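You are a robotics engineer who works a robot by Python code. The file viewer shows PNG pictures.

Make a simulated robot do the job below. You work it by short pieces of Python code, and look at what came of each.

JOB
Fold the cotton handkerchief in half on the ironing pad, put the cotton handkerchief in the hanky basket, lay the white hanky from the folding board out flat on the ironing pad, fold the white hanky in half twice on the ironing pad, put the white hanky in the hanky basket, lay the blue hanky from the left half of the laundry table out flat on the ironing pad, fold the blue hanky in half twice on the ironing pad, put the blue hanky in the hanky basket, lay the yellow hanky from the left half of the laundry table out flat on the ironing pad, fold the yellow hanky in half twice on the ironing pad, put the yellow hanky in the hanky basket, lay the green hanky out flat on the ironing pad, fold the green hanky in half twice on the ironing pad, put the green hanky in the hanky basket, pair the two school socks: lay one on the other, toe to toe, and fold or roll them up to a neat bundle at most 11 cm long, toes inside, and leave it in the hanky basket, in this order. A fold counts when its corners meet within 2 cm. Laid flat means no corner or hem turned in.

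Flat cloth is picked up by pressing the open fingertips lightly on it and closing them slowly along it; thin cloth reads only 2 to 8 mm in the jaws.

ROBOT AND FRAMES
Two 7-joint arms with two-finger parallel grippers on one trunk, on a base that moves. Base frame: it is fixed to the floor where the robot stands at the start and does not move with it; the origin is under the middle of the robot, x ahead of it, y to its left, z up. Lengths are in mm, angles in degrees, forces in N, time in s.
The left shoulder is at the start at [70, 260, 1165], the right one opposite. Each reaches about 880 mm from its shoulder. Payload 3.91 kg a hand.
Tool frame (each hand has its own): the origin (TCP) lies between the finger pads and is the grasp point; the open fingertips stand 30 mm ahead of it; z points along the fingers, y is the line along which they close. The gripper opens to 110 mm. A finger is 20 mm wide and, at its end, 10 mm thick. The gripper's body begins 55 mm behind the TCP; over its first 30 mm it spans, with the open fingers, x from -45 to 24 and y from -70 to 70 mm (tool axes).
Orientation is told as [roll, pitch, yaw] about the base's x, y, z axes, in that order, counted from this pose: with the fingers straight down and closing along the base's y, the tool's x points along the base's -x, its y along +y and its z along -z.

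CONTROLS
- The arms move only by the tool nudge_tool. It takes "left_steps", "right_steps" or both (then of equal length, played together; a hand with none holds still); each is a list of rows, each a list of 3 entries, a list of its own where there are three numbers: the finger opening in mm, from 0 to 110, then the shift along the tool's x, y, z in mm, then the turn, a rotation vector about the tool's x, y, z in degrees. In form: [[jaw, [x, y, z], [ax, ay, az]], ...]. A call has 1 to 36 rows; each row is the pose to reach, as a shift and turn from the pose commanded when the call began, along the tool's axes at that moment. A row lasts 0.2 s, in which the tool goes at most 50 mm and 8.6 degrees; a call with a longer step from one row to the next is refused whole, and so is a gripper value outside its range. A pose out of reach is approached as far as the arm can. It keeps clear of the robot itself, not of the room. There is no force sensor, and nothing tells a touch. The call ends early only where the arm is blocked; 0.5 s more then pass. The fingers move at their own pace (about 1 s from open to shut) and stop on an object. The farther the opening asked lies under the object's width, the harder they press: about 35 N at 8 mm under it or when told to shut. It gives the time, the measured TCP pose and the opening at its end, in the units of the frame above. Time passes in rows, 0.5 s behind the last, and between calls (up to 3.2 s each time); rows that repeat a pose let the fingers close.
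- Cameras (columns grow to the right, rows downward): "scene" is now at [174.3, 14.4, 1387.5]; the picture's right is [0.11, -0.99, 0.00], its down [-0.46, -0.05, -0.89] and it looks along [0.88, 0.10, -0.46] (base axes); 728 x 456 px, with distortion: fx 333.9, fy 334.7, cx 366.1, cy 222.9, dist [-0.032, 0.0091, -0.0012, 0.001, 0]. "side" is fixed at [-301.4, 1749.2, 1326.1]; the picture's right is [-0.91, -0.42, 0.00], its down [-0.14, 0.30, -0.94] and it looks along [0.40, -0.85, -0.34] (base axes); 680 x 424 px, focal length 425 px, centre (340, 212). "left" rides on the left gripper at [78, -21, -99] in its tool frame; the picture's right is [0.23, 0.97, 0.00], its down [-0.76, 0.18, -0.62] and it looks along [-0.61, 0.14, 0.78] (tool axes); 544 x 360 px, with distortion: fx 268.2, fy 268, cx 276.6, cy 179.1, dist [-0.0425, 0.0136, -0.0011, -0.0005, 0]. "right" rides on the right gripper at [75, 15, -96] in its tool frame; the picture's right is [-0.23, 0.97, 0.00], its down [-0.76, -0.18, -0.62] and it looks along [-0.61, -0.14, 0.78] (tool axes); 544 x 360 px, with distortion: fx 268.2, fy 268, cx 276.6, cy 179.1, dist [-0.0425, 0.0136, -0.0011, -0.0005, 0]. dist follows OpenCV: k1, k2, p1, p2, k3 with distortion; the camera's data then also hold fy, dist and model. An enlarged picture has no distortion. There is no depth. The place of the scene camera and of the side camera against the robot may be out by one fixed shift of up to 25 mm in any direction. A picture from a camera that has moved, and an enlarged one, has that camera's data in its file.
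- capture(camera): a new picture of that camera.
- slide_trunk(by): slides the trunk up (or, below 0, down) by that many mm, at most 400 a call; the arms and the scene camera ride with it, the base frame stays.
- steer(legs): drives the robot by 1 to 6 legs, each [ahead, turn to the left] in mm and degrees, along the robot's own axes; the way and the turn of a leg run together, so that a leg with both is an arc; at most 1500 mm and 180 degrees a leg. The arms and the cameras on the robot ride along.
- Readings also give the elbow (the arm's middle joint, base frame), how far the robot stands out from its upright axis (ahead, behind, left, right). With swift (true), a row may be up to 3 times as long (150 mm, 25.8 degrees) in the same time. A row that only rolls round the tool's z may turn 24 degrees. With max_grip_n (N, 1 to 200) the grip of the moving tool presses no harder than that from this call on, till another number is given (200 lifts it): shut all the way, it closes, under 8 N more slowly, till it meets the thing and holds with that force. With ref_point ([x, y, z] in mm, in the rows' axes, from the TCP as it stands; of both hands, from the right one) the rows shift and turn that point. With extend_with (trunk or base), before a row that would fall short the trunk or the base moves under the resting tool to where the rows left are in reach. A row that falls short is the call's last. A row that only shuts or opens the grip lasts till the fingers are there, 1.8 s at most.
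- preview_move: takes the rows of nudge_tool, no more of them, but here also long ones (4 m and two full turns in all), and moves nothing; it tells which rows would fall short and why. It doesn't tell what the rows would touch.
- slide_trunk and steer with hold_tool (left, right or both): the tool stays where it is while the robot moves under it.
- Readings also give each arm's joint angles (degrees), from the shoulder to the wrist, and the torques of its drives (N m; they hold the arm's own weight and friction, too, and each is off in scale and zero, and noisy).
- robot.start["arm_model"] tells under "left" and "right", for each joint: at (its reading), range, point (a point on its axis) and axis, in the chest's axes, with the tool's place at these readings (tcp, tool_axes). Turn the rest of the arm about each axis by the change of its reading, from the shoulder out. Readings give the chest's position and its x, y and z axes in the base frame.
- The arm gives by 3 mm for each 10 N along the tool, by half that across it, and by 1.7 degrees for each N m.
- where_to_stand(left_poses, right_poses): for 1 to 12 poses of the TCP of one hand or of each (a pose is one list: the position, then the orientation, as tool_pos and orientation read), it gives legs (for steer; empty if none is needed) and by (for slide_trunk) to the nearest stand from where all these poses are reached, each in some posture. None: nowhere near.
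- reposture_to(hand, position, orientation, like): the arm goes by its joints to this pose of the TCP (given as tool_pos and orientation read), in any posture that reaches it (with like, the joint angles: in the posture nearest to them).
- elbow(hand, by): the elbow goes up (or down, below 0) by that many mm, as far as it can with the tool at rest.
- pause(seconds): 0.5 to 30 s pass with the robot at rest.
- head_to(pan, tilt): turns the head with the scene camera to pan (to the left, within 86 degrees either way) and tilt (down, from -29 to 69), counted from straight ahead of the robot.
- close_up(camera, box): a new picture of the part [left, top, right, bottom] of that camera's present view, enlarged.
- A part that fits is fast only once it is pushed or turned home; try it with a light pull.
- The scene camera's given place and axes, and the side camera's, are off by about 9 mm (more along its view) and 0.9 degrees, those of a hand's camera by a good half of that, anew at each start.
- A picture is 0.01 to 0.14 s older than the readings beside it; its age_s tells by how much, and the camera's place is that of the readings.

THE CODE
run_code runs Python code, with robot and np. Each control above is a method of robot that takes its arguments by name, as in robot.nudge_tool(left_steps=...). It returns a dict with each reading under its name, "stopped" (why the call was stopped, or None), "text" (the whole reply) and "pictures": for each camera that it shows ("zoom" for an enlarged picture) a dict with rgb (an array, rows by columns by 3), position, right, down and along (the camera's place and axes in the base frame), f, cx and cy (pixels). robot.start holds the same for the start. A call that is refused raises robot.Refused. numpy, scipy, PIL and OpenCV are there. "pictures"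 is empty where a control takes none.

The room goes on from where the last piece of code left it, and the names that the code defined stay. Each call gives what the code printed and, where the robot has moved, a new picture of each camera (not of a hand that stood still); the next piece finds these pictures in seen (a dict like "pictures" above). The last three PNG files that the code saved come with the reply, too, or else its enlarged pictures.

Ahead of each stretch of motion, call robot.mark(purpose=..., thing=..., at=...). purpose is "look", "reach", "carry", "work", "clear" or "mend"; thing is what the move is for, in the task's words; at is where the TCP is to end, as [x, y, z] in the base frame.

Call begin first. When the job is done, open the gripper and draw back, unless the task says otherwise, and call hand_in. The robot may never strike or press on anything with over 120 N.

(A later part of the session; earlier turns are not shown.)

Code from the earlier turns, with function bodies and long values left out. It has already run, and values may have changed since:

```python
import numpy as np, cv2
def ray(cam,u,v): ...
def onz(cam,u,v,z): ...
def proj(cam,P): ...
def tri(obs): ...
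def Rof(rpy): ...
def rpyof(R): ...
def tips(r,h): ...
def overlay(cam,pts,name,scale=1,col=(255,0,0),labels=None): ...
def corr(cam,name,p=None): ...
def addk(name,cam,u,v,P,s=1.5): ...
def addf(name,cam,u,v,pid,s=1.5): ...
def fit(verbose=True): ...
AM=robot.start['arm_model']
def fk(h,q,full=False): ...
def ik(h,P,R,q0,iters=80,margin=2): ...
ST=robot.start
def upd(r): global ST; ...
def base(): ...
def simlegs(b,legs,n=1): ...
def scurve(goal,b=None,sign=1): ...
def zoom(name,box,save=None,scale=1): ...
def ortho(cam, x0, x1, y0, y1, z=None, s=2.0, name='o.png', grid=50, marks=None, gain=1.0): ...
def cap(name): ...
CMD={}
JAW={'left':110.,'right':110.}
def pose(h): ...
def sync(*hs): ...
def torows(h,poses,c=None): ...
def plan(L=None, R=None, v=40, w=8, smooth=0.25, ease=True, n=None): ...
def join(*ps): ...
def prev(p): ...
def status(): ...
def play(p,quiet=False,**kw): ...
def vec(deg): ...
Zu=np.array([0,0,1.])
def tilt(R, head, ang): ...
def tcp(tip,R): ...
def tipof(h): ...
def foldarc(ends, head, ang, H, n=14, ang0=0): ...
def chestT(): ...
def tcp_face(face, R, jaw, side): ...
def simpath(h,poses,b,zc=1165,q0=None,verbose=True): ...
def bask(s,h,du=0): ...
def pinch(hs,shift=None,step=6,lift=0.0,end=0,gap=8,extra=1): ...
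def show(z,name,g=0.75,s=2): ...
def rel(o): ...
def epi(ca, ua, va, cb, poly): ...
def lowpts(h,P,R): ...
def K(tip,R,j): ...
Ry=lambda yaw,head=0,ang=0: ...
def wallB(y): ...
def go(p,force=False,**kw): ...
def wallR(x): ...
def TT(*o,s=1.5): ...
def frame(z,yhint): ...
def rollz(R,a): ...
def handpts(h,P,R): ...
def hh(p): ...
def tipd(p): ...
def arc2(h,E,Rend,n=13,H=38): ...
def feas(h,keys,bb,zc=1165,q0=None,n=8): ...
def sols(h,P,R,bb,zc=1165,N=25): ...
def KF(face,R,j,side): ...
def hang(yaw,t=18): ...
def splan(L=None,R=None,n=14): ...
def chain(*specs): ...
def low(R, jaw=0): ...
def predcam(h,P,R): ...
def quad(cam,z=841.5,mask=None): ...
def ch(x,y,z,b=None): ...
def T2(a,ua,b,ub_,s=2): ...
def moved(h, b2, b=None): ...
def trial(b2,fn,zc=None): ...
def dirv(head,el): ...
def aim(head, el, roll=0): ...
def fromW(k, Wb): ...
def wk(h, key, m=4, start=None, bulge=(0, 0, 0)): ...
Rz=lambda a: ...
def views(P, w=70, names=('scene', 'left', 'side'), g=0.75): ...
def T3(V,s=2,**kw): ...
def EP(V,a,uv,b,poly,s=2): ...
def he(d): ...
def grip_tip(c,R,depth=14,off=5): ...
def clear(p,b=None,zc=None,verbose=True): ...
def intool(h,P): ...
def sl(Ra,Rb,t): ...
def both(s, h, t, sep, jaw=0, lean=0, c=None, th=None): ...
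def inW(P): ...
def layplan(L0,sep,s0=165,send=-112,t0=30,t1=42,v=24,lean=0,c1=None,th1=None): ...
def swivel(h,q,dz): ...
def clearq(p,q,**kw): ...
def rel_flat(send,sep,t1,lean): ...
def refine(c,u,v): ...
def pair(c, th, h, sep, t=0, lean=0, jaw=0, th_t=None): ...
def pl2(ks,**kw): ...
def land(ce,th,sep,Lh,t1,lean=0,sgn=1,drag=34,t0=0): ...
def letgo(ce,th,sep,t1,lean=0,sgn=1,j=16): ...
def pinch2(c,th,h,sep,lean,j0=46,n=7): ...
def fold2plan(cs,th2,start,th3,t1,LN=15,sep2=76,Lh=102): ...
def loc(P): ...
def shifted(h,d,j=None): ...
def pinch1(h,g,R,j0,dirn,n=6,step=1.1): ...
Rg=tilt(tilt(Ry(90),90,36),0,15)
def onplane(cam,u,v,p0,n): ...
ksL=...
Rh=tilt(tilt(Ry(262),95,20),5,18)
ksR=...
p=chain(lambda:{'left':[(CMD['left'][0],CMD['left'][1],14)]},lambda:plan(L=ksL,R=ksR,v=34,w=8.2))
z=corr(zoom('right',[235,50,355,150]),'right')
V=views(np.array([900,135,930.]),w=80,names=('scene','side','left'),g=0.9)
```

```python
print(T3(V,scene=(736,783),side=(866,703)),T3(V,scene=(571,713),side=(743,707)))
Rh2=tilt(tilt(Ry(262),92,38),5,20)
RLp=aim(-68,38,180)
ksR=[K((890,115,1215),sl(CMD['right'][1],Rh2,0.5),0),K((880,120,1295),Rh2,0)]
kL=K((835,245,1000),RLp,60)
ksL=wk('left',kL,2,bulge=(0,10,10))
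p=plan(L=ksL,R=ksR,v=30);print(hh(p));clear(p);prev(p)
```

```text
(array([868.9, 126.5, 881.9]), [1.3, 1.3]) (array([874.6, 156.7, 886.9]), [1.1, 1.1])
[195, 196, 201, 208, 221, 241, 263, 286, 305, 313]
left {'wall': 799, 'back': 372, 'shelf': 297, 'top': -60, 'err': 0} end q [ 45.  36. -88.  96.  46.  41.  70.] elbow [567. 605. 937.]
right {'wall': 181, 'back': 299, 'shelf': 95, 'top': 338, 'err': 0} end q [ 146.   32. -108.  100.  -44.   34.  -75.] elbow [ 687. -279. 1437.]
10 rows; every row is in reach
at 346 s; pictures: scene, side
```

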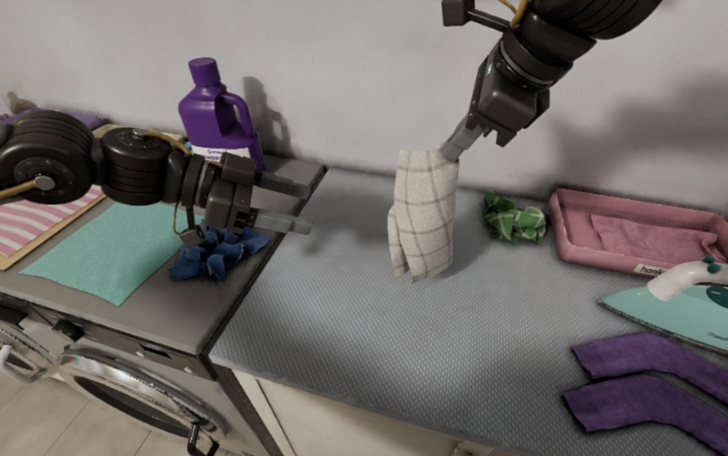

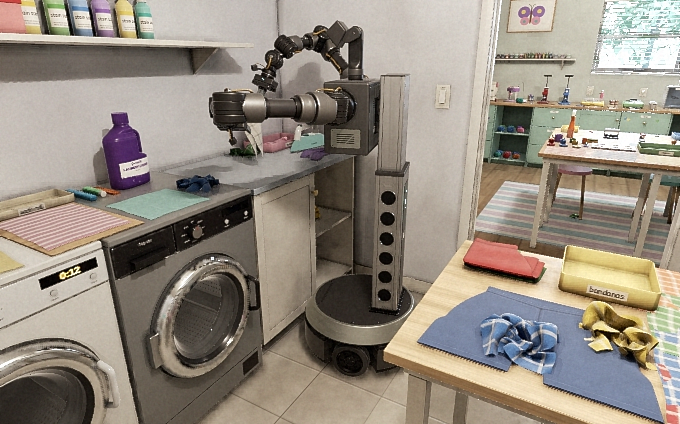

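```python
def edge(y): return 664+0.086*y
def tryik(h,k,b=None,q0=None,zc=1164):
    b=base() if b is None else b
    A=Rz(b[2]);c=np.array([b[0],b[1],zc]);res=[]
    for q in ([q0] if q0 is not None else [[100,20,-110,110,-40,0,q7] for q7 in(-120,0,120)]+[[60,40,-90,110,20,40,q7] for q7 in(-120,0,120)]):
        q,e=ik(h,A.T@(k[0]-c),A.T@k[1],q,iters=150);pts=c+fk(h,q,True)[2]@A.T
        if e<2: res.append((q.round(0).astype(int).tolist(),pts[3].round(0).astype(int).tolist()))
    return res
for b in(base(),np.array([230,110,5.])):
  print('base',b)
  for h,y,hd,rl in(('right',215,30,90),('right',215,45,90),('right',215,45,-90),('left',200,-30,-90),('left',200,-45,-90),('left',120,-30,-90),('left',120,-30,90)):
    for el in(-15,-35):
        r=tryik(h,K((edge(y)-12,y,838),aim(hd,el,rl),0),b);print(h,y,hd,el,rl,len(r),r[:1],r[-1:])
```

```text
base [348.3        102.1          9.78824825]
right 215 30 -15 90 3 [([-9, 1, -82, 126, 70, -21, -126], [401, -125, 790])] [([-10, 0, -81, 126, 69, -21, -126], [396, -125, 791])]
right 215 30 -35 90 2 [([-19, -21, -68, 133, 81, -38, -164], [332, -3, 836])] [([-21, -21, -67, 133, 79, -38, -164], [325, -1, 839])]
right 215 45 -15 90 5 [([0, 12, -83, 131, 59, -33, -115], [470, -191, 788])] [([-27, 0, -47, 132, 16, -33, -116], [306, -144, 818])]
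right 215 45 -35 90 4 [([23, 8, -67, 138, -60, -98, 7], [625, -140, 822])] [([87, -14, -144, 137, 23, -101, 25], [800, 24, 1119])]
right 215 45 -15 -90 3 [([-9, 10, -72, 131, 47, -33, 65], [419, -189, 790])] [([3, 12, -88, 131, 64, -33, 65], [489, -189, 788])]
right 215 45 -35 -90 4 [([86, -13, -144, 137, 22, -101, -156], [801, 19, 1115])] [([-22, -21, -56, 138, 70, -57, 6], [321, -4, 839])]
left 200 -30 -15 -90 5 [([8, 35, -91, 141, 56, -31, -99], [386, 567, 840])] [([-3, 34, -74, 141, 41, -32, -97], [333, 554, 834])]
left 200 -30 -35 -90 0 [] []
left 200 -45 -15 -90 6 [([26, 47, -98, 139, 35, -27, -73], [446, 642, 909])] [([30, 46, -104, 139, 39, -27, -74], [462, 642, 914])]
left 200 -45 -35 -90 0 [] []
left 120 -30 -15 -90 5 [([-1, 19, -85, 136, 55, -33, -112], [352, 463, 796])] [([-14, 16, -67, 136, 35, -34, -111], [282, 433, 801])]
left 120 -30 -35 -90 4 [([82, -8, -139, 142, 0, -102, 36], [745, 361, 1092])] [([82, -8, -139, 142, 0, -102, 36], [746, 361, 1092])]
left 120 -30 -15 90 3 [([-10, 17, -72, 136, 41, -33, 69], [302, 444, 799])] [([3, 19, -90, 136, 60, -33, 67], [374, 467, 797])]
left 120 -30 -35 90 3 [([82, -8, -139, 142, 0, -102, -144], [746, 361, 1092])] [([82, -8, -139, 142, 0, -102, -144], [746, 361, 1092])]
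base [230. 110.   5.]
right 215 30 -15 90 6 [([15, 5, -82, 118, 68, -40, -106], [426, -139, 799])] [([24, 6, -94, 117, 80, -43, -103], [477, -138, 818])]
right 215 30 -35 90 3 [([66, 8, -114, 123, 22, -92, -12], [664, -141, 999])] [([64, 9, -110, 123, 16, -92, -9], [659, -147, 989])]
right 215 45 -15 90 6 [([26, 19, -86, 121, 43, -44, -79], [495, -223, 836])] [([39, 19, -104, 121, 58, -46, -74], [556, -215, 873])]
right 215 45 -35 90 6 [([53, 18, -87, 125, -27, -73, 1], [626, -205, 945])] [([86, 6, -121, 125, -27, -71, 44], [699, -122, 1122])]
right 215 45 -15 -90 6 [([90, -19, -145, 121, -55, -100, -75], [662, 24, 1140])] [([28, 19, -89, 121, 46, -44, 102], [504, -223, 841])]
right 215 45 -35 -90 6 [([87, 5, -121, 125, -29, -71, -133], [699, -117, 1126])] [([35, 17, -69, 125, -18, -74, 152], [549, -205, 866])]
left 200 -30 -15 -90 6 [([26, 36, -89, 131, 49, -39, -76], [401, 584, 872])] [([29, 36, -93, 131, 52, -39, -76], [415, 585, 879])]
left 200 -30 -35 -90 6 [([50, 37, -93, 136, 9, -71, -29], [500, 600, 955])] [([46, 37, -88, 136, 1, -71, -26], [490, 600, 944])]
left 200 -45 -15 -90 6 [([39, 46, -93, 128, 24, -28, -52], [431, 640, 940])] [([51, 44, -111, 128, 37, -28, -51], [474, 636, 971])]
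left 200 -45 -35 -90 6 [([62, 43, -99, 133, -10, -49, -13], [518, 632, 1021])] [([75, 40, -118, 133, 5, -49, -14], [550, 620, 1068])]
left 120 -30 -15 -90 6 [([20, 21, -85, 127, 54, -42, -91], [393, 490, 821])] [([22, 21, -88, 126, 57, -43, -90], [405, 492, 826])]
left 120 -30 -35 -90 5 [([65, 20, -107, 131, -7, -81, 4], [596, 505, 1004])] [([67, 19, -108, 131, -12, -81, 10], [601, 501, 1012])]
left 120 -30 -15 90 6 [([79, -3, -131, 126, -62, -107, -90], [645, 366, 1070])] [([21, 21, -87, 126, 55, -43, 89], [399, 491, 824])]
left 120 -30 -35 90 5 [([51, 20, -83, 131, -42, -81, -164], [552, 501, 935])] [([86, 4, -145, 131, 49, -81, 170], [651, 415, 1112])]
at 346 s; pictures: none, as the robot has not moved
```

```python
def simq(p,q=None,b=None,zc=None,show_=True):
    # follow a plan with the arm model; returns the end joints and prints the least margin to the joint ends
    b=base() if b is None else b; zc=ST['chest position'][2] if zc is None else zc
    A=Rz(b[2]);c=np.array([b[0],b[1],zc]);out=dict(q or {})
    for h in p:
        qq=np.array(out.get(h,ST[h+'_joint angles']),float);rg=np.array(AM[h]['range']);mm=np.full(7,999.);em=0
        for P,R,_ in p[h]:
            qq,e=ik(h,A.T@(np.array(P)-c),A.T@R,qq,margin=0.3);em=max(em,e);mm=np.minimum(mm,np.minimum(qq-rg[:,0],rg[:,1]-qq))
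        out[h]=qq
        if show_: print('  ',h,'margin',mm.round(0).astype(int).tolist(),'err',round(em,1))
    return out
def rehearse(stages,b=None,zc=None):
    sv=dict(CMD),dict(JAW);q={h:np.array(ST[h+'_joint angles'],float) for h in CMD}
    try:
        for name,f in stages:
            p=f();print(name,len(next(iter(p.values()))),'rows, hh',min(hh(p)))
            clearq(p,{h:q[h] for h in p},b=b,zc=zc);q=simq(p,q,b,zc)
            for h in p: CMD[h]=p[h][-1][:2];JAW[h]=p[h][-1][2]
    finally: CMD.update(sv[0]);JAW.update(sv[1])
tha=-30;N0=np.array([815,215,840.]);a=vec(tha);sd=vec(tha-90)   # sd: toward the open edge
def hangpair(s,h,t,sep=205,jl=0,jr=0):
    c=N0+a*122-sd*s+Zu*h
    RL=tilt(tilt(Ry(tha-180),tha,28),tha-90,t);RR=tilt(tilt(Ry(tha+180),tha+180,14),tha-90,t)
    return K(c-a*sep/2,RL,jl),K(c+a*sep/2,RR,jr)
R1=Ry(tha+180,tha,20);RLn=aim(tha-5,-15,0)
st=[('present',lambda:plan(L=wk('left',K((790,215,985),RLn,50),4),R=[K((925,110,1160),sl(CMD['right'][1],R1,.5),0),K((935,115,1170),R1,0)])),
('gripN',lambda:plan(L=[K((895,140,955),RLn,50)])),
('spread',lambda:pl2([hangpair(-135,130,0)])),
('land',lambda:pl2([hangpair(-60,55,15),hangpair(0,12,25)])),
('togrip',lambda:plan(L=[K(N0+a*25+Zu*30,CMD['left'][1],0),K(N0+a*35+Zu*70,Ry(tha-140,tha-35,30),0),K(N0+a*40+Zu*95,Ry(tha-120,tha-50,30),0),K(N0+a*40+Zu*95,Ry(tha-120,tha-50,30),0)],R=[K(N0+a*200+sd*40+Zu*80,Ry(tha+170),20),K(N0+a*100+sd*150+Zu*90,Ry(tha+120,tha+30,20),30),K(N0-a*30+sd*90+Zu*55,aim(tha+25,-45,90),30),K(N0+a*10+sd*70+Zu*20,aim(tha+25,-45,90),30)])),
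('turn',lambda:plan(L=[K(N0+a*100+sd*12+Zu*125,Ry(tha-90,tha-90,35),0),K(N0+a*225+sd*12+Zu*15,aim(tha-130,-55,90),0)],R=[K(N0+a*100+sd*100+Zu*125,Ry(tha+90,tha+90,25),0),K(N0+a*225+sd*100+Zu*15,aim(tha+140,-58,-90),0)]))]
rehearse(st)
```

```text
Traceback (most recent call last):
  File "code218", line 32, in <module>
    rehearse(st)
    ~~~~~~~~^^^^
  File "code218", line 16, in rehearse
    p=f();print(name,len(next(iter(p.values()))),'rows, hh',min(hh(p)))
  File "code218", line 26, in <lambda>
    st=[('present',lambda:plan(L=wk('left',K((790,215,985),RLn,50),4),R=[K((925,110,1160),sl(CMD['right'][1],R1,.5),0),K((935,115,1170),R1,0)])),
                          ~~~~^^^^^^^^^^^^^^^^^^^^^^^^^^^^^^^^^^^^^^^^^^^^^^^^^^^^^^^^^^^^^^^^^^^^^^^^^^^^^^^^^^^^^^^^^^^^^^^^^^^^^^^^^^^^^^^^^
  File "code16", line 17, in plan
    P=np.stack([np.interp(t,range(nk+1),[q[0][i] for q in ks]) for i in range(3)],1)
                ~~~~~~~~~^^^^^^^^^^^^^^^^^^^^^^^^^^^^^^^^^^^^^
ValueError: fp and xp are not of the same length.
at 346 s; pictures: none, as the robot has not moved
```

```python
def dual(L=None,R=None,v=40,w=8,**kw):
    # each hand on its own path, both taking the same number of rows
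    n=max(len(plan(L=L,v=v,w=w,**kw)['left']),len(plan(R=R,v=v,w=w,**kw)['right']))
    for _ in range(6):
        a_=plan(L=L,v=v,w=w,n=n,**kw)['left'];b_=plan(R=R,v=v,w=w,n=n,**kw)['right']
        if len(a_)==len(b_): break
        n=max(len(a_),len(b_))
    return {'left':a_,'right':b_}
st[0]=('present',lambda:dual(L=wk('left',K((790,215,985),RLn,50),4),R=[K((935,115,1170),R1,0)]))
rehearse(st)
```

```text
present 23 rows, hh 194
left {'wall': 729, 'back': 375, 'shelf': 291, 'top': 89, 'err': 6} end q [  50.   42.  -76.  144.    0.  -56. -119.] elbow [565. 638. 976.]
right {'wall': 238, 'back': 262, 'shelf': 60, 'top': 330, 'err': 0} end q [ 138.   -5. -120.   73.  -84.   36.   16.] elbow [ 711.  -39. 1431.]
   left margin [71, 65, 38, 0, 59, 57, 53] err 6.3
   right margin [30, 18, 27, 34, 0, 79, 103] err 0.4
gripN 5 rows, hh 142
left {'wall': 663, 'back': 383, 'shelf': 345, 'top': 59, 'err': 0} end q [  54.   26.  -77.  121.   -2.  -51. -118.] elbow [635. 557. 963.]
   left margin [116, 49, 70, 2, 82, 57, 53] err 0.5
spread 8 rows, hh 104
left {'wall': 567, 'back': 391, 'shelf': 261, 'top': 70, 'err': 0} end q [104.  -5. -87. 123. -84. -15.  -1.] elbow [ 741.  368. 1256.]
right {'wall': 265, 'back': 171, 'shelf': 64, 'top': 203, 'err': 0} end q [ 115.   23. -122.   80.  -71.   40.    6.] elbow [ 810. -205. 1301.]
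   left margin [66, 18, 60, 16, 0, 55, 66] err 0.3
   right margin [34, 21, 25, 60, 2, 75, 154] err 0.2
land 6 rows, hh 148
left {'wall': 585, 'back': 349, 'shelf': 269, 'top': 27, 'err': 0} end q [ 75.  30. -84. 111. -56. -11. -50.] elbow [ 674.  585. 1080.]
right {'wall': 301, 'back': 93, 'shelf': 86, 'top': 48, 'err': 71} end q [  98.  -12. -147.   39.  -69.   62.    5.] elbow [ 805.   16. 1188.]
   left margin [70, 22, 60, 21, 3, 94, 122] err 0.1
   right margin [57, 8, 0, 23, 0, 50, 158] err 70.8
togrip 17 rows, hh 51
left {'wall': 702, 'back': 335, 'shelf': 233, 'top': 30, 'err': 0} end q [ 86.  22. -77. 102. -73.   4.  10.] elbow [ 711.  542. 1144.]
right {'wall': 288, 'back': 106, 'shelf': 131, 'top': 27, 'err': 53} end q [ 108.  -23. -124.  123.  -84.  -23.  162.] elbow [ 755.   81. 1253.]
   left margin [84, 45, 63, 33, 11, 104, 122] err 0.4
   right margin [54, 0, 0, 8, 0, 53, 3] err 53.2
turn 16 rows, hh 33
left {'wall': 601, 'back': 95, 'shelf': 126, 'top': 40, 'err': 88} end q [  91.  -23. -147.   23.  -25.   77.  107.] elbow [ 738.  269. 1143.]
right {'wall': 184, 'back': 178, 'shelf': 147, 'top': 39, 'err': 8} end q [  94.   34. -111.   79.  -52.   32.  132.] elbow [ 818. -272. 1178.]
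   left margin [70, 0, 0, 21, 0, 28, 65] err 88.0
   right margin [57, 0, 23, 14, 0, 83, 6] err 7.9
at 346 s; pictures: none, as the robot has not moved
```

```python
R2=Ry(98,10,12)
ks=[K((897,90,1146),Ry(180,40,18),0),K((900,70,1160),R2,0)]
p=plan(R=ks,v=30,w=13)
print(hh(p));clear(p)
r=robot.preview_move(right_steps=torows('right',p['right']));print(r['text'][:200])
robot.mark(purpose='mend',thing='white hanky: turn the hanging strip, crease toward the left hand',at=ks[-1][0].tolist())
play(p,swift=True)
V=views(np.array([900,130,1010.]),w=150,names=('scene','side','left'),g=0.9)
```

```text
[197, 200, 203, 206, 209, 212, 215, 219, 223, 227, 230, 234, 237, 238]
right {'wall': 237, 'back': 269, 'shelf': 87, 'top': 333, 'err': 0} end q [ 135.   14. -107.   92.  -81.   32.   77.] elbow [ 737. -162. 1424.]
every row is in reach
left [ 840.6  316.1 1052.6] [-0.3, -65.0, -69.7] gap 70.0 err [-0.1  0.6 -0.1] 0.1 q [97, 53, -100, 115, -20, 17, 84] tq [19.9, -0.76, 9.08, -0.26] elb [570.0, 694.0, 1189.0]
right [ 893.4   69.7 1189.7] [-12.1, -0.2, 98.0] gap 2.2 err [-0.5  0.8  0.4] 0.2 q [141, 13, -116, 94, -71, 36, 81] tq [17.76, 0.32, 4.4, -5.69] elb [715.0, -156.0, 1447.0]
t 348.8 chest [348.4, 102.2, 1164.4]
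at 349 s; pictures: scene, right, side, v_scene.png, v_side.png, v_left.png
```

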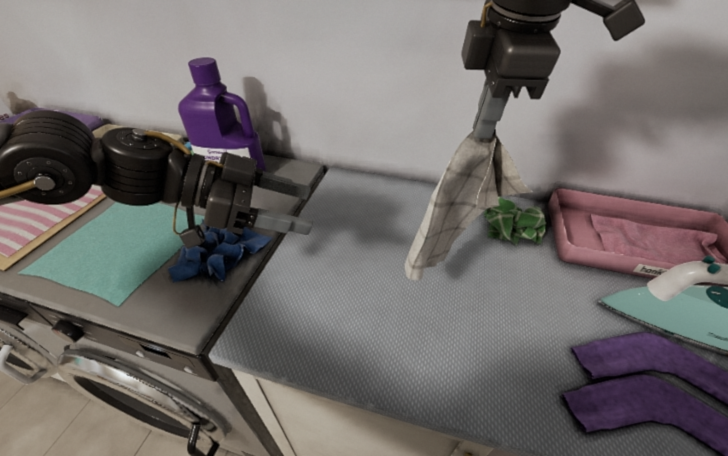

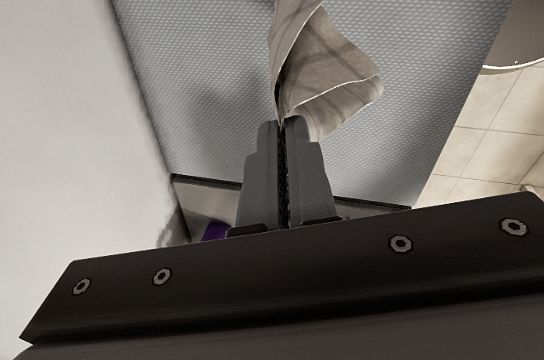

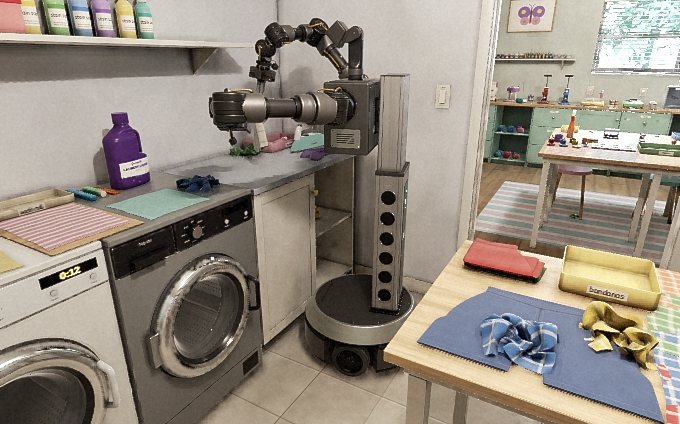

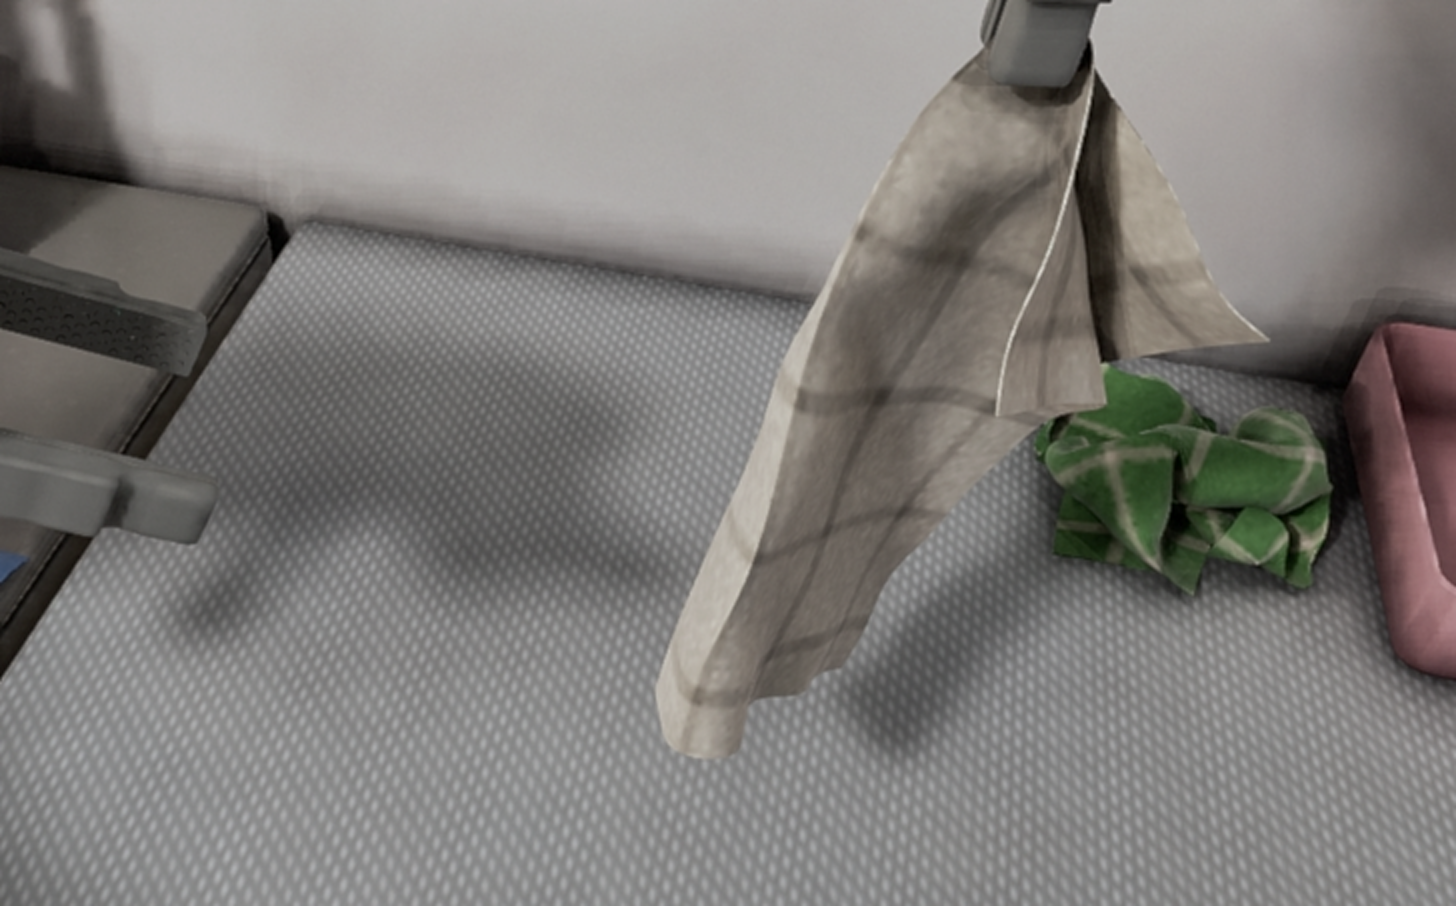

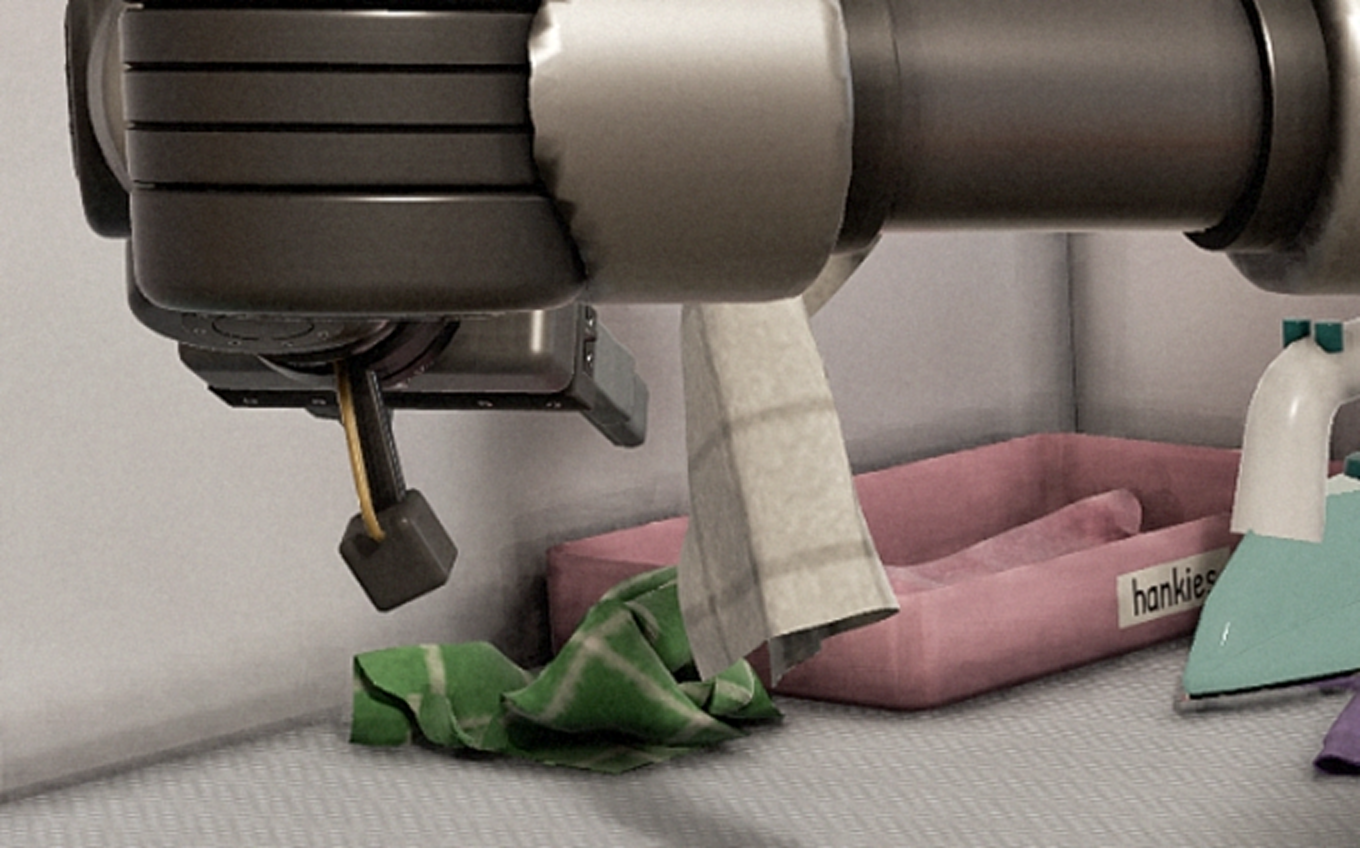

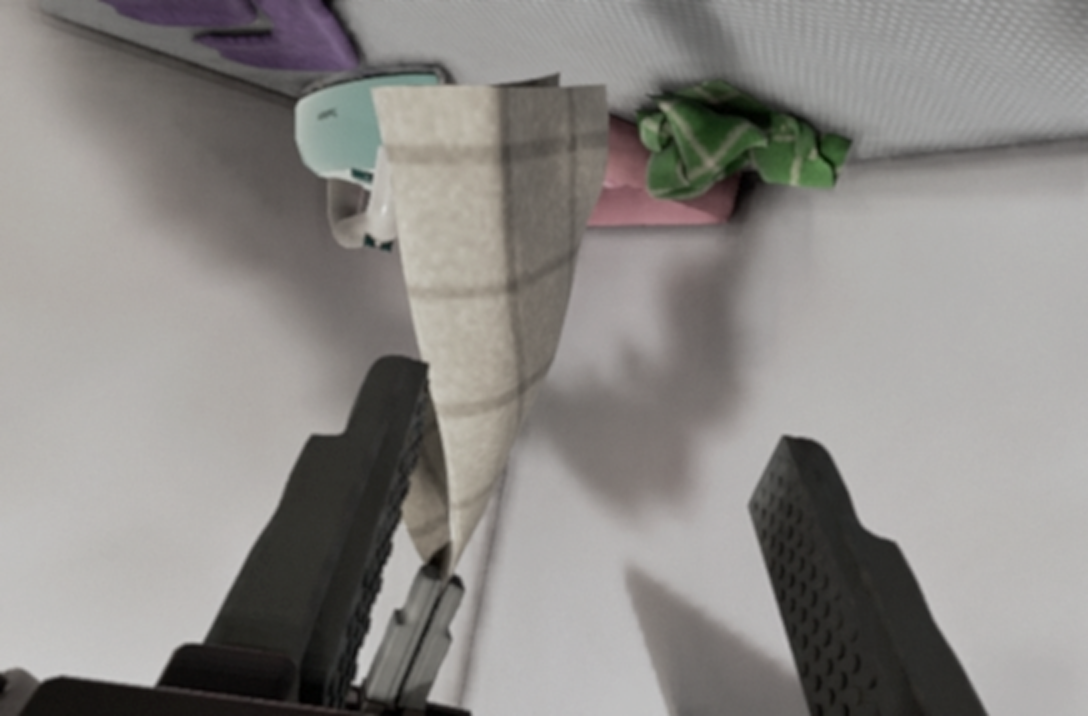

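```python
V=views(np.array([885,130,945.]),w=65,names=('scene','side','left'),g=1.0)
```

```text
at 349 s; pictures: v_scene.png, v_side.png, v_left.png
```

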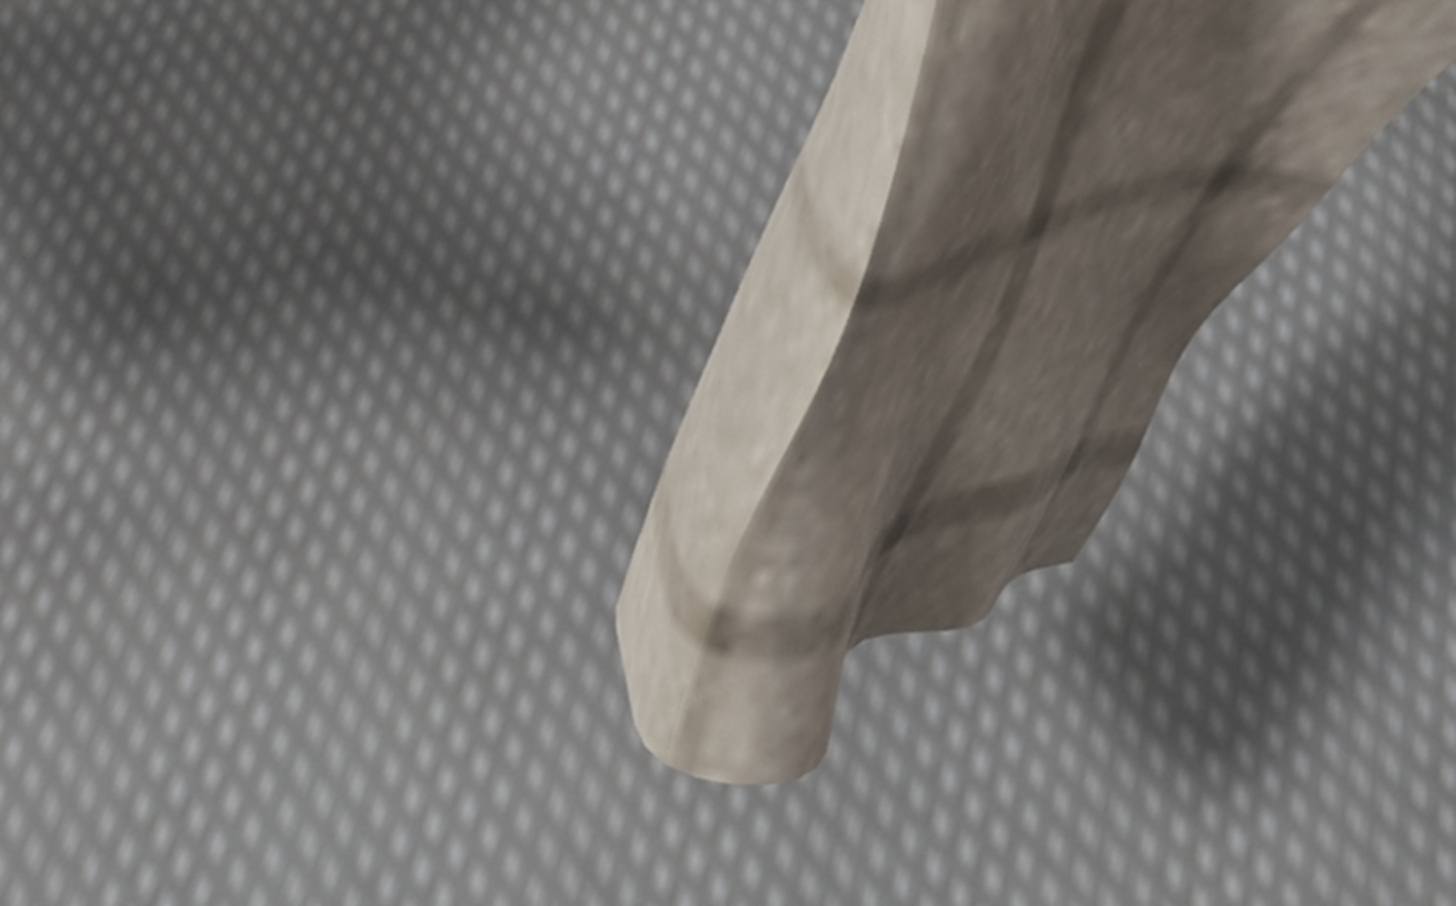

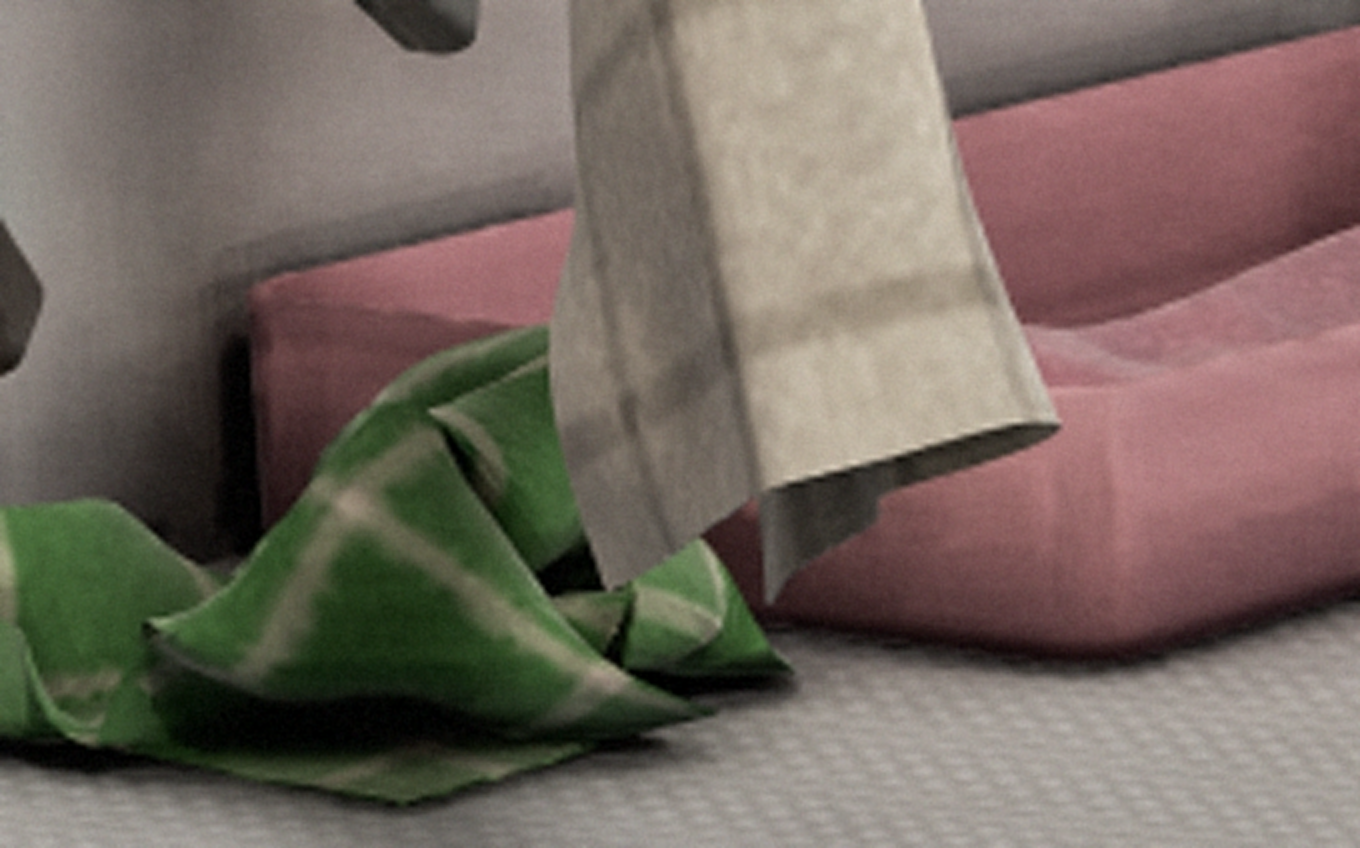

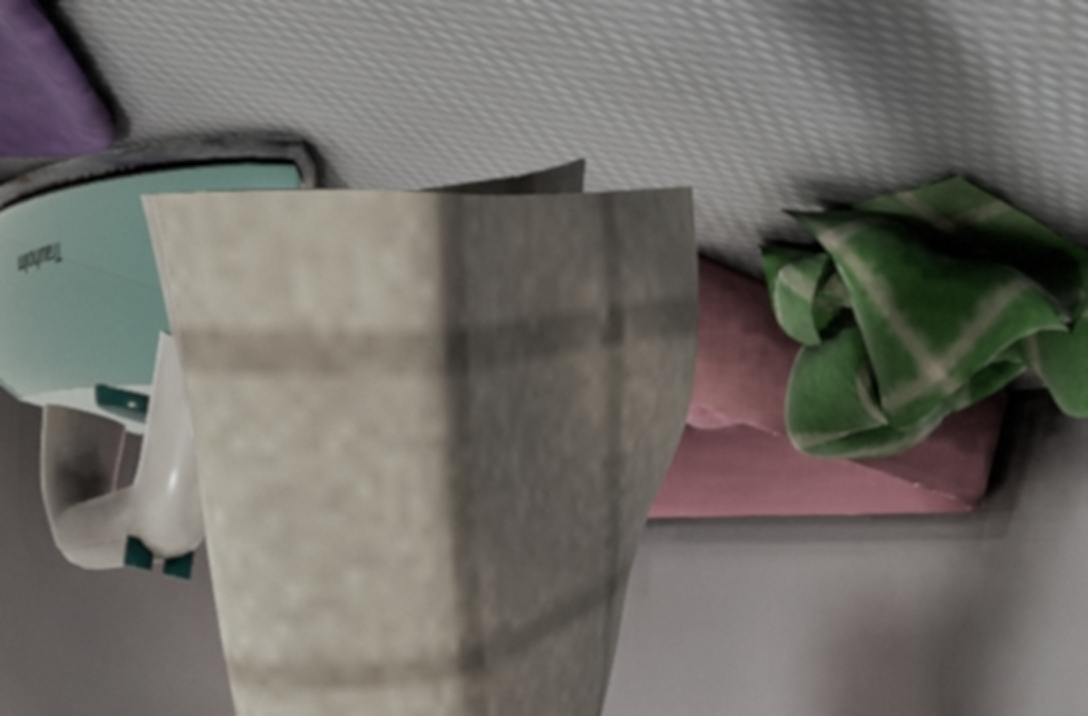

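```python
print('N',T3(V,scene=(675,766),side=(1043,422)),T3(V,scene=(675,766),side=(1043,422),left=(155,195)))
print('N+23',T3(V,scene=(718,630),side=(982,285)))
print('L50',T3(V,side=(762,493),left=(453,195)),T3(V,side=(762,493),left=(453,195),scene=(617,610)))
print('L100',T3(V,side=(674,551),left=(610,192)))
print('Lc',T3(V,side=(610,590),left=(692,187)))
print('Rc',T3(V,scene=(1074,561),side=(772,603),left=(584,158)))
polyS=[(1060,428),(1030,443),(1000,456),(950,475),(900,490),(884,494),(879,510),(876,525),(840,543),(800,570),(785,585),(772,603)]
for uv in[(720,781),(770,783),(805,775),(826,752),(838,700),(846,655),(870,638),(920,631),(975,625),(995,605),(1020,574)]:
    print(uv,EP(V,'scene',uv,'side',polyS))
polyS2=[(1043,422),(1000,426),(950,440),(900,455),(850,468),(800,482),(762,493)]
for uv in[(650,748),(636,722),(626,670),(617,610)]:
    print(uv,EP(V,'scene',uv,'side',polyS2))
```

```text
N (array([819.7, 133. , 954.3]), [0.1, 0.1]) (array([820.8, 132.6, 954.8]), [1.1, 1.0, 2.0])
N+23 (array([829.4, 130.5, 972.5]), [1.3, 1.3])
L50 (array([864.1, 141.4, 942.9]), [1.4, 1.4]) (array([861.1, 143.6, 942.1]), [1.4, 3.5, 4.4])
L100 (array([900. , 114.6, 926.2]), [1.3, 1.3])
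Lc (array([920.4, 103.3, 916.6]), [1.6, 1.6])
Rc (array([908.5,  76.7, 910.1]), [1.5, 1.8, 1.9])
(720, 781) (array([820.4, 127.1, 951.9]), np.float64(1.5))
(770, 783) (array([823.1, 120.6, 949.8]), np.float64(7.2))
(805, 775) (array([826.2, 116.1, 948.7]), np.float64(7.2))
(826, 752) (array([830.2, 113.7, 949. ]), np.float64(0.1))
(838, 700) (array([845. , 112.2, 942.4]), np.float64(0.4))
(846, 655) (array([856.9, 111.2, 938.1]), np.float64(0.4))
(870, 638) (array([861.8, 108. , 936.6]), np.float64(0.4))
(920, 631) (array([865.7, 101.1, 935.3]), np.float64(0.2))
(975, 625) (array([869.4,  93.5, 934. ]), np.float64(0.2))
(995, 605) (array([881.1,  89.8, 925.9]), np.float64(0.1))
(1020, 574) (array([893. ,  85.7, 920.2]), np.float64(0.2))
(650, 748) (array([822.1, 136.4, 954.3]), np.float64(0.2))
(636, 722) (array([827. , 138.6, 953.1]), np.float64(0.2))
(626, 670) (array([838.5, 140.7, 949.6]), np.float64(0.4))
(617, 610) (array([852.6, 142.9, 945.2]), np.float64(0.3))
at 349 s; pictures: none, as the robot has not moved
```

```python
unit=lambda v:np.array(v,float)/np.linalg.norm(v)
L50=np.array([864,141.4,942.9]);R50=np.array([856,111.2,938.3]);Npt=np.array([820,133,954.3])
yv=unit(L50-R50);f=unit((L50+R50)/2-Npt);f=unit(f-yv*(f@yv))
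xv=np.cross(yv,f)
if xv[2]>0: yv=-yv;xv=-xv
RgL=np.stack([xv,yv,f],1);print(he(f),he(yv),he(xv))
tg=(L50+R50)/2-16*xv+1*f;print(tg)
R0_=CMD['left'][1]
ks=[K((790,205,1003),sl(R0_,RgL,0.62),60),K(tg-66*f+np.array([0,4,2]),sl(R0_,RgL,0.96),54),K(tg-35*f,RgL,54),K(tg,RgL,54)]
p=plan(L=ks,v=32);print(hh(p));simq(p)
robot.mark(purpose='mend',thing='white hanky: take the other end of the first crease',at=ks[-1][0].tolist())
go(p)
V=views(np.array([850,128,955.]),w=65,names=('scene','side','left'),g=0.9)
```

```text
(-12, -19, 1) (75, 8, 1) (143, -69, 1)
[865.46077555 122.62684409 955.21806609]
[233, 225, 219, 216, 214, 208, 201, 197, 186, 176, 172]
   left margin [69, 24, 18, 0, 53, 13, 69] err 9.6
left {'wall': 598, 'back': 383, 'shelf': 288, 'top': 48, 'err': 10} end q [  90.    3. -125.  124.   31.  -94.   82.] elbow [ 747.  431. 1146.]
11 rows; left hand would fall short: row 5, 6, 7 (row 5: joint 4 at its end (1 is at the shoulder); short by 14.0 mm and 4.0 degrees; another posture of the arm reaches the last pose; with extend_with the robot looks for a place from which the rows are in reach)
Traceback (most recent call last):
  File "code223", line 12, in <module>
    go(p)
    ~~^^^
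  File "code51", line 24, in go
    raise RuntimeError('not played')
RuntimeError: not played
at 349 s; pictures: scene, side
```

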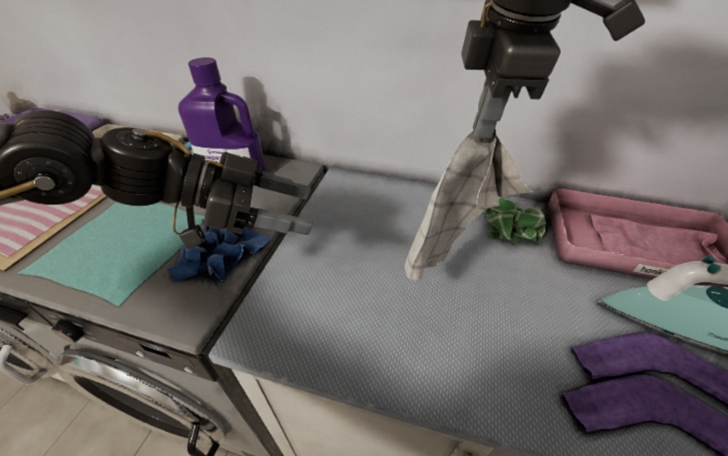

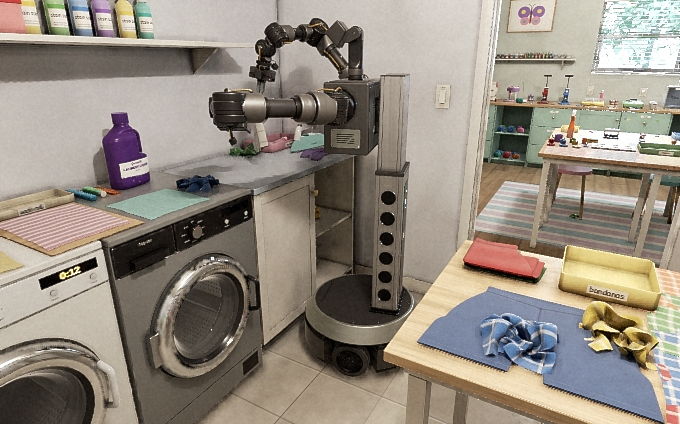

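```python
def Rturn(d): return Rz(d)@RgL
ks=[K((820,200,1005),sl(R0_,RgL,0.25),66),K((808,150,978),Rturn(-27),62),K((830,133,967),Rturn(-11),56),K(tg-12*f,Rturn(-2),54),K(tg,RgL,54)]
p=plan(L=ks,v=32);print(hh(p));simq(p)
cl=np.array([(820,133,954),(827,138.6,953),(838.5,140.7,949.6),(852.6,142.9,945),(864,141.4,943),(820.4,127,952),(823,120.6,950),(830,113.7,949),(845,112,942),(857,111,938)])
cl=np.vstack([cl+np.array([8,-4,19])*k for k in(0,1,2)])
def fingergap(p,h,pts):
    out=[]
    for P,R,j in p[h]:
        l=(pts-P)@R;d=np.stack([np.maximum(np.abs(l[:,0])-10,0),np.maximum(np.abs(np.abs(l[:,1])-(j/2+6))-6,0),np.maximum(l[:,2]-30,0)],1);out.append(round(np.linalg.norm(d,axis=1).min()))
    return out
print(fingergap(p,'left',cl))
go(p)
V=views(np.array([850,128,955.]),w=65,names=('scene','side','left'),g=0.9)
```

```text
[229, 215, 205, 199, 199, 200, 197, 188, 177, 172]
   left margin [74, 24, 46, 6, 6, 18, 60] err 0.5
[139, 111, 86, 63, 42, 31, 20, 11, 9, 9]
left {'wall': 598, 'back': 378, 'shelf': 299, 'top': -5, 'err': 0} end q [ 45.   1. -57. 123. -78. -97. 112.] elbow [654. 399. 910.]
10 rows; every row is in reach
Traceback (most recent call last):
  File "code224", line 12, in <module>
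    go(p)
    ~~^^^
  File "code51", line 24, in go
    raise RuntimeError('not played')
RuntimeError: not played
at 349 s; pictures: scene, side
```

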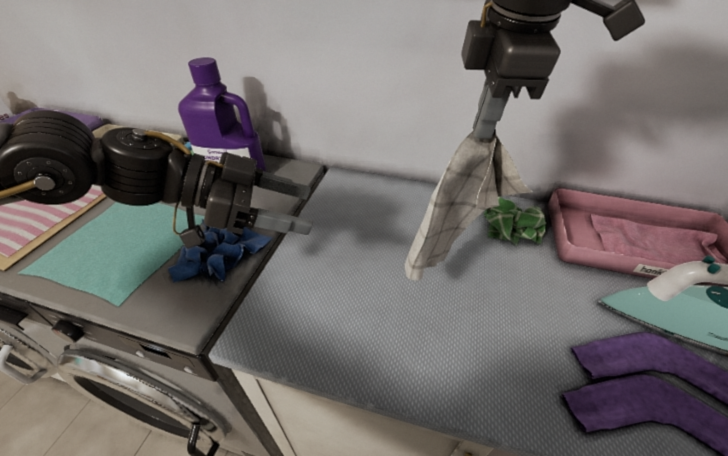

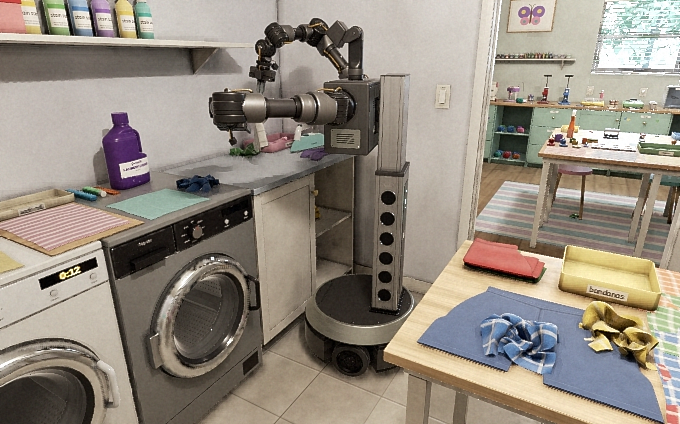

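```python
t0=tipof('right');t1=np.array([915,95,1170.]);G=Rz(-35)
X=lambda P:t1+G@(np.array(P)-t0)
RgL2=G@RgL;tg2=X(tg);f2=RgL2[:,2];print(tg2,he(f2))
kR=K(t1,G@CMD['right'][1],0)
ks=[K(tg2-105*f2+np.array([0,25,15]),sl(R0_,RgL2,0.7),62),K(tg2-80*f2,RgL2,54)]
p=splan(L=[ks[1]],R=[kR],n=9);print(hh(p));simq(p)
robot.mark(purpose='mend',thing='white hanky: take the other end of the first crease',at=tcp(tg2,RgL2).tolist())
go(p)
V=views(X((850,128,955.)),w=65,names=('scene','side','left'),g=0.9)
for n_ in V: print(n_,(proj(V[n_],np.array([X(Npt),X(L50),X(R50),X((920.4,103.3,916.6)),X((908.5,76.7,910.1))]))*2).round(0).tolist())
```

```text
[916.89264137 157.9202722  965.21806609] (-47, -19, 1)
[237, 233, 226, 217, 209, 204, 202, 202, 202]
   left margin [73, 66, 46, 16, 64, 85, 88] err 0.3
   right margin [29, 25, 29, 50, 3, 74, 68] err 0.5
left {'wall': 746, 'back': 370, 'shelf': 290, 'top': 84, 'err': 0} end q [  83.   43. -100.  128.   -6.  -30.   77.] elbow [ 623.  653. 1125.]
right {'wall': 306, 'back': 265, 'shelf': 77, 'top': 385, 'err': 0} end q [ 139.    2. -118.   79.  -81.   41.  104.] elbow [ 716.  -82. 1440.]
9 rows; every row is in reach
left [ 845.9  234.5 1000.9] [24.2, -69.0, -72.6] gap 53.6 err [ 0.   0.6 -0.2] 0.1 q [83, 43, -100, 128, -6, -30, 77] tq [19.49, 1.36, 8.28, 2.26] elb [623.0, 653.0, 1124.0]
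right [ 909.1   98.1 1199.3] [-12.1, -0.4, 63.3] gap 2.2 err [-0.2  0.5 -0. ] 0.3 q [142, 1, -124, 81, -74, 44, 108] tq [18.99, 4.51, 3.33, -5.87] elb [702.0, -79.0, 1452.0]
t 351.7 chest [348.5, 102.3, 1165.1]
scene [[559.0, 544.0], [721.0, 427.0], [837.0, 579.0], [1136.0, 500.0], [1221.0, 657.0]]
side [[723.0, 481.0], [579.0, 514.0], [793.0, 534.0], [715.0, 599.0], [907.0, 636.0]]
left [[548.0, 374.0], [633.0, 301.0], [465.0, 261.0], [497.0, 170.0], [372.0, 124.0]]
at 352 s; pictures: scene, right, left, side, v_scene.png, v_side.png, v_left.png
```

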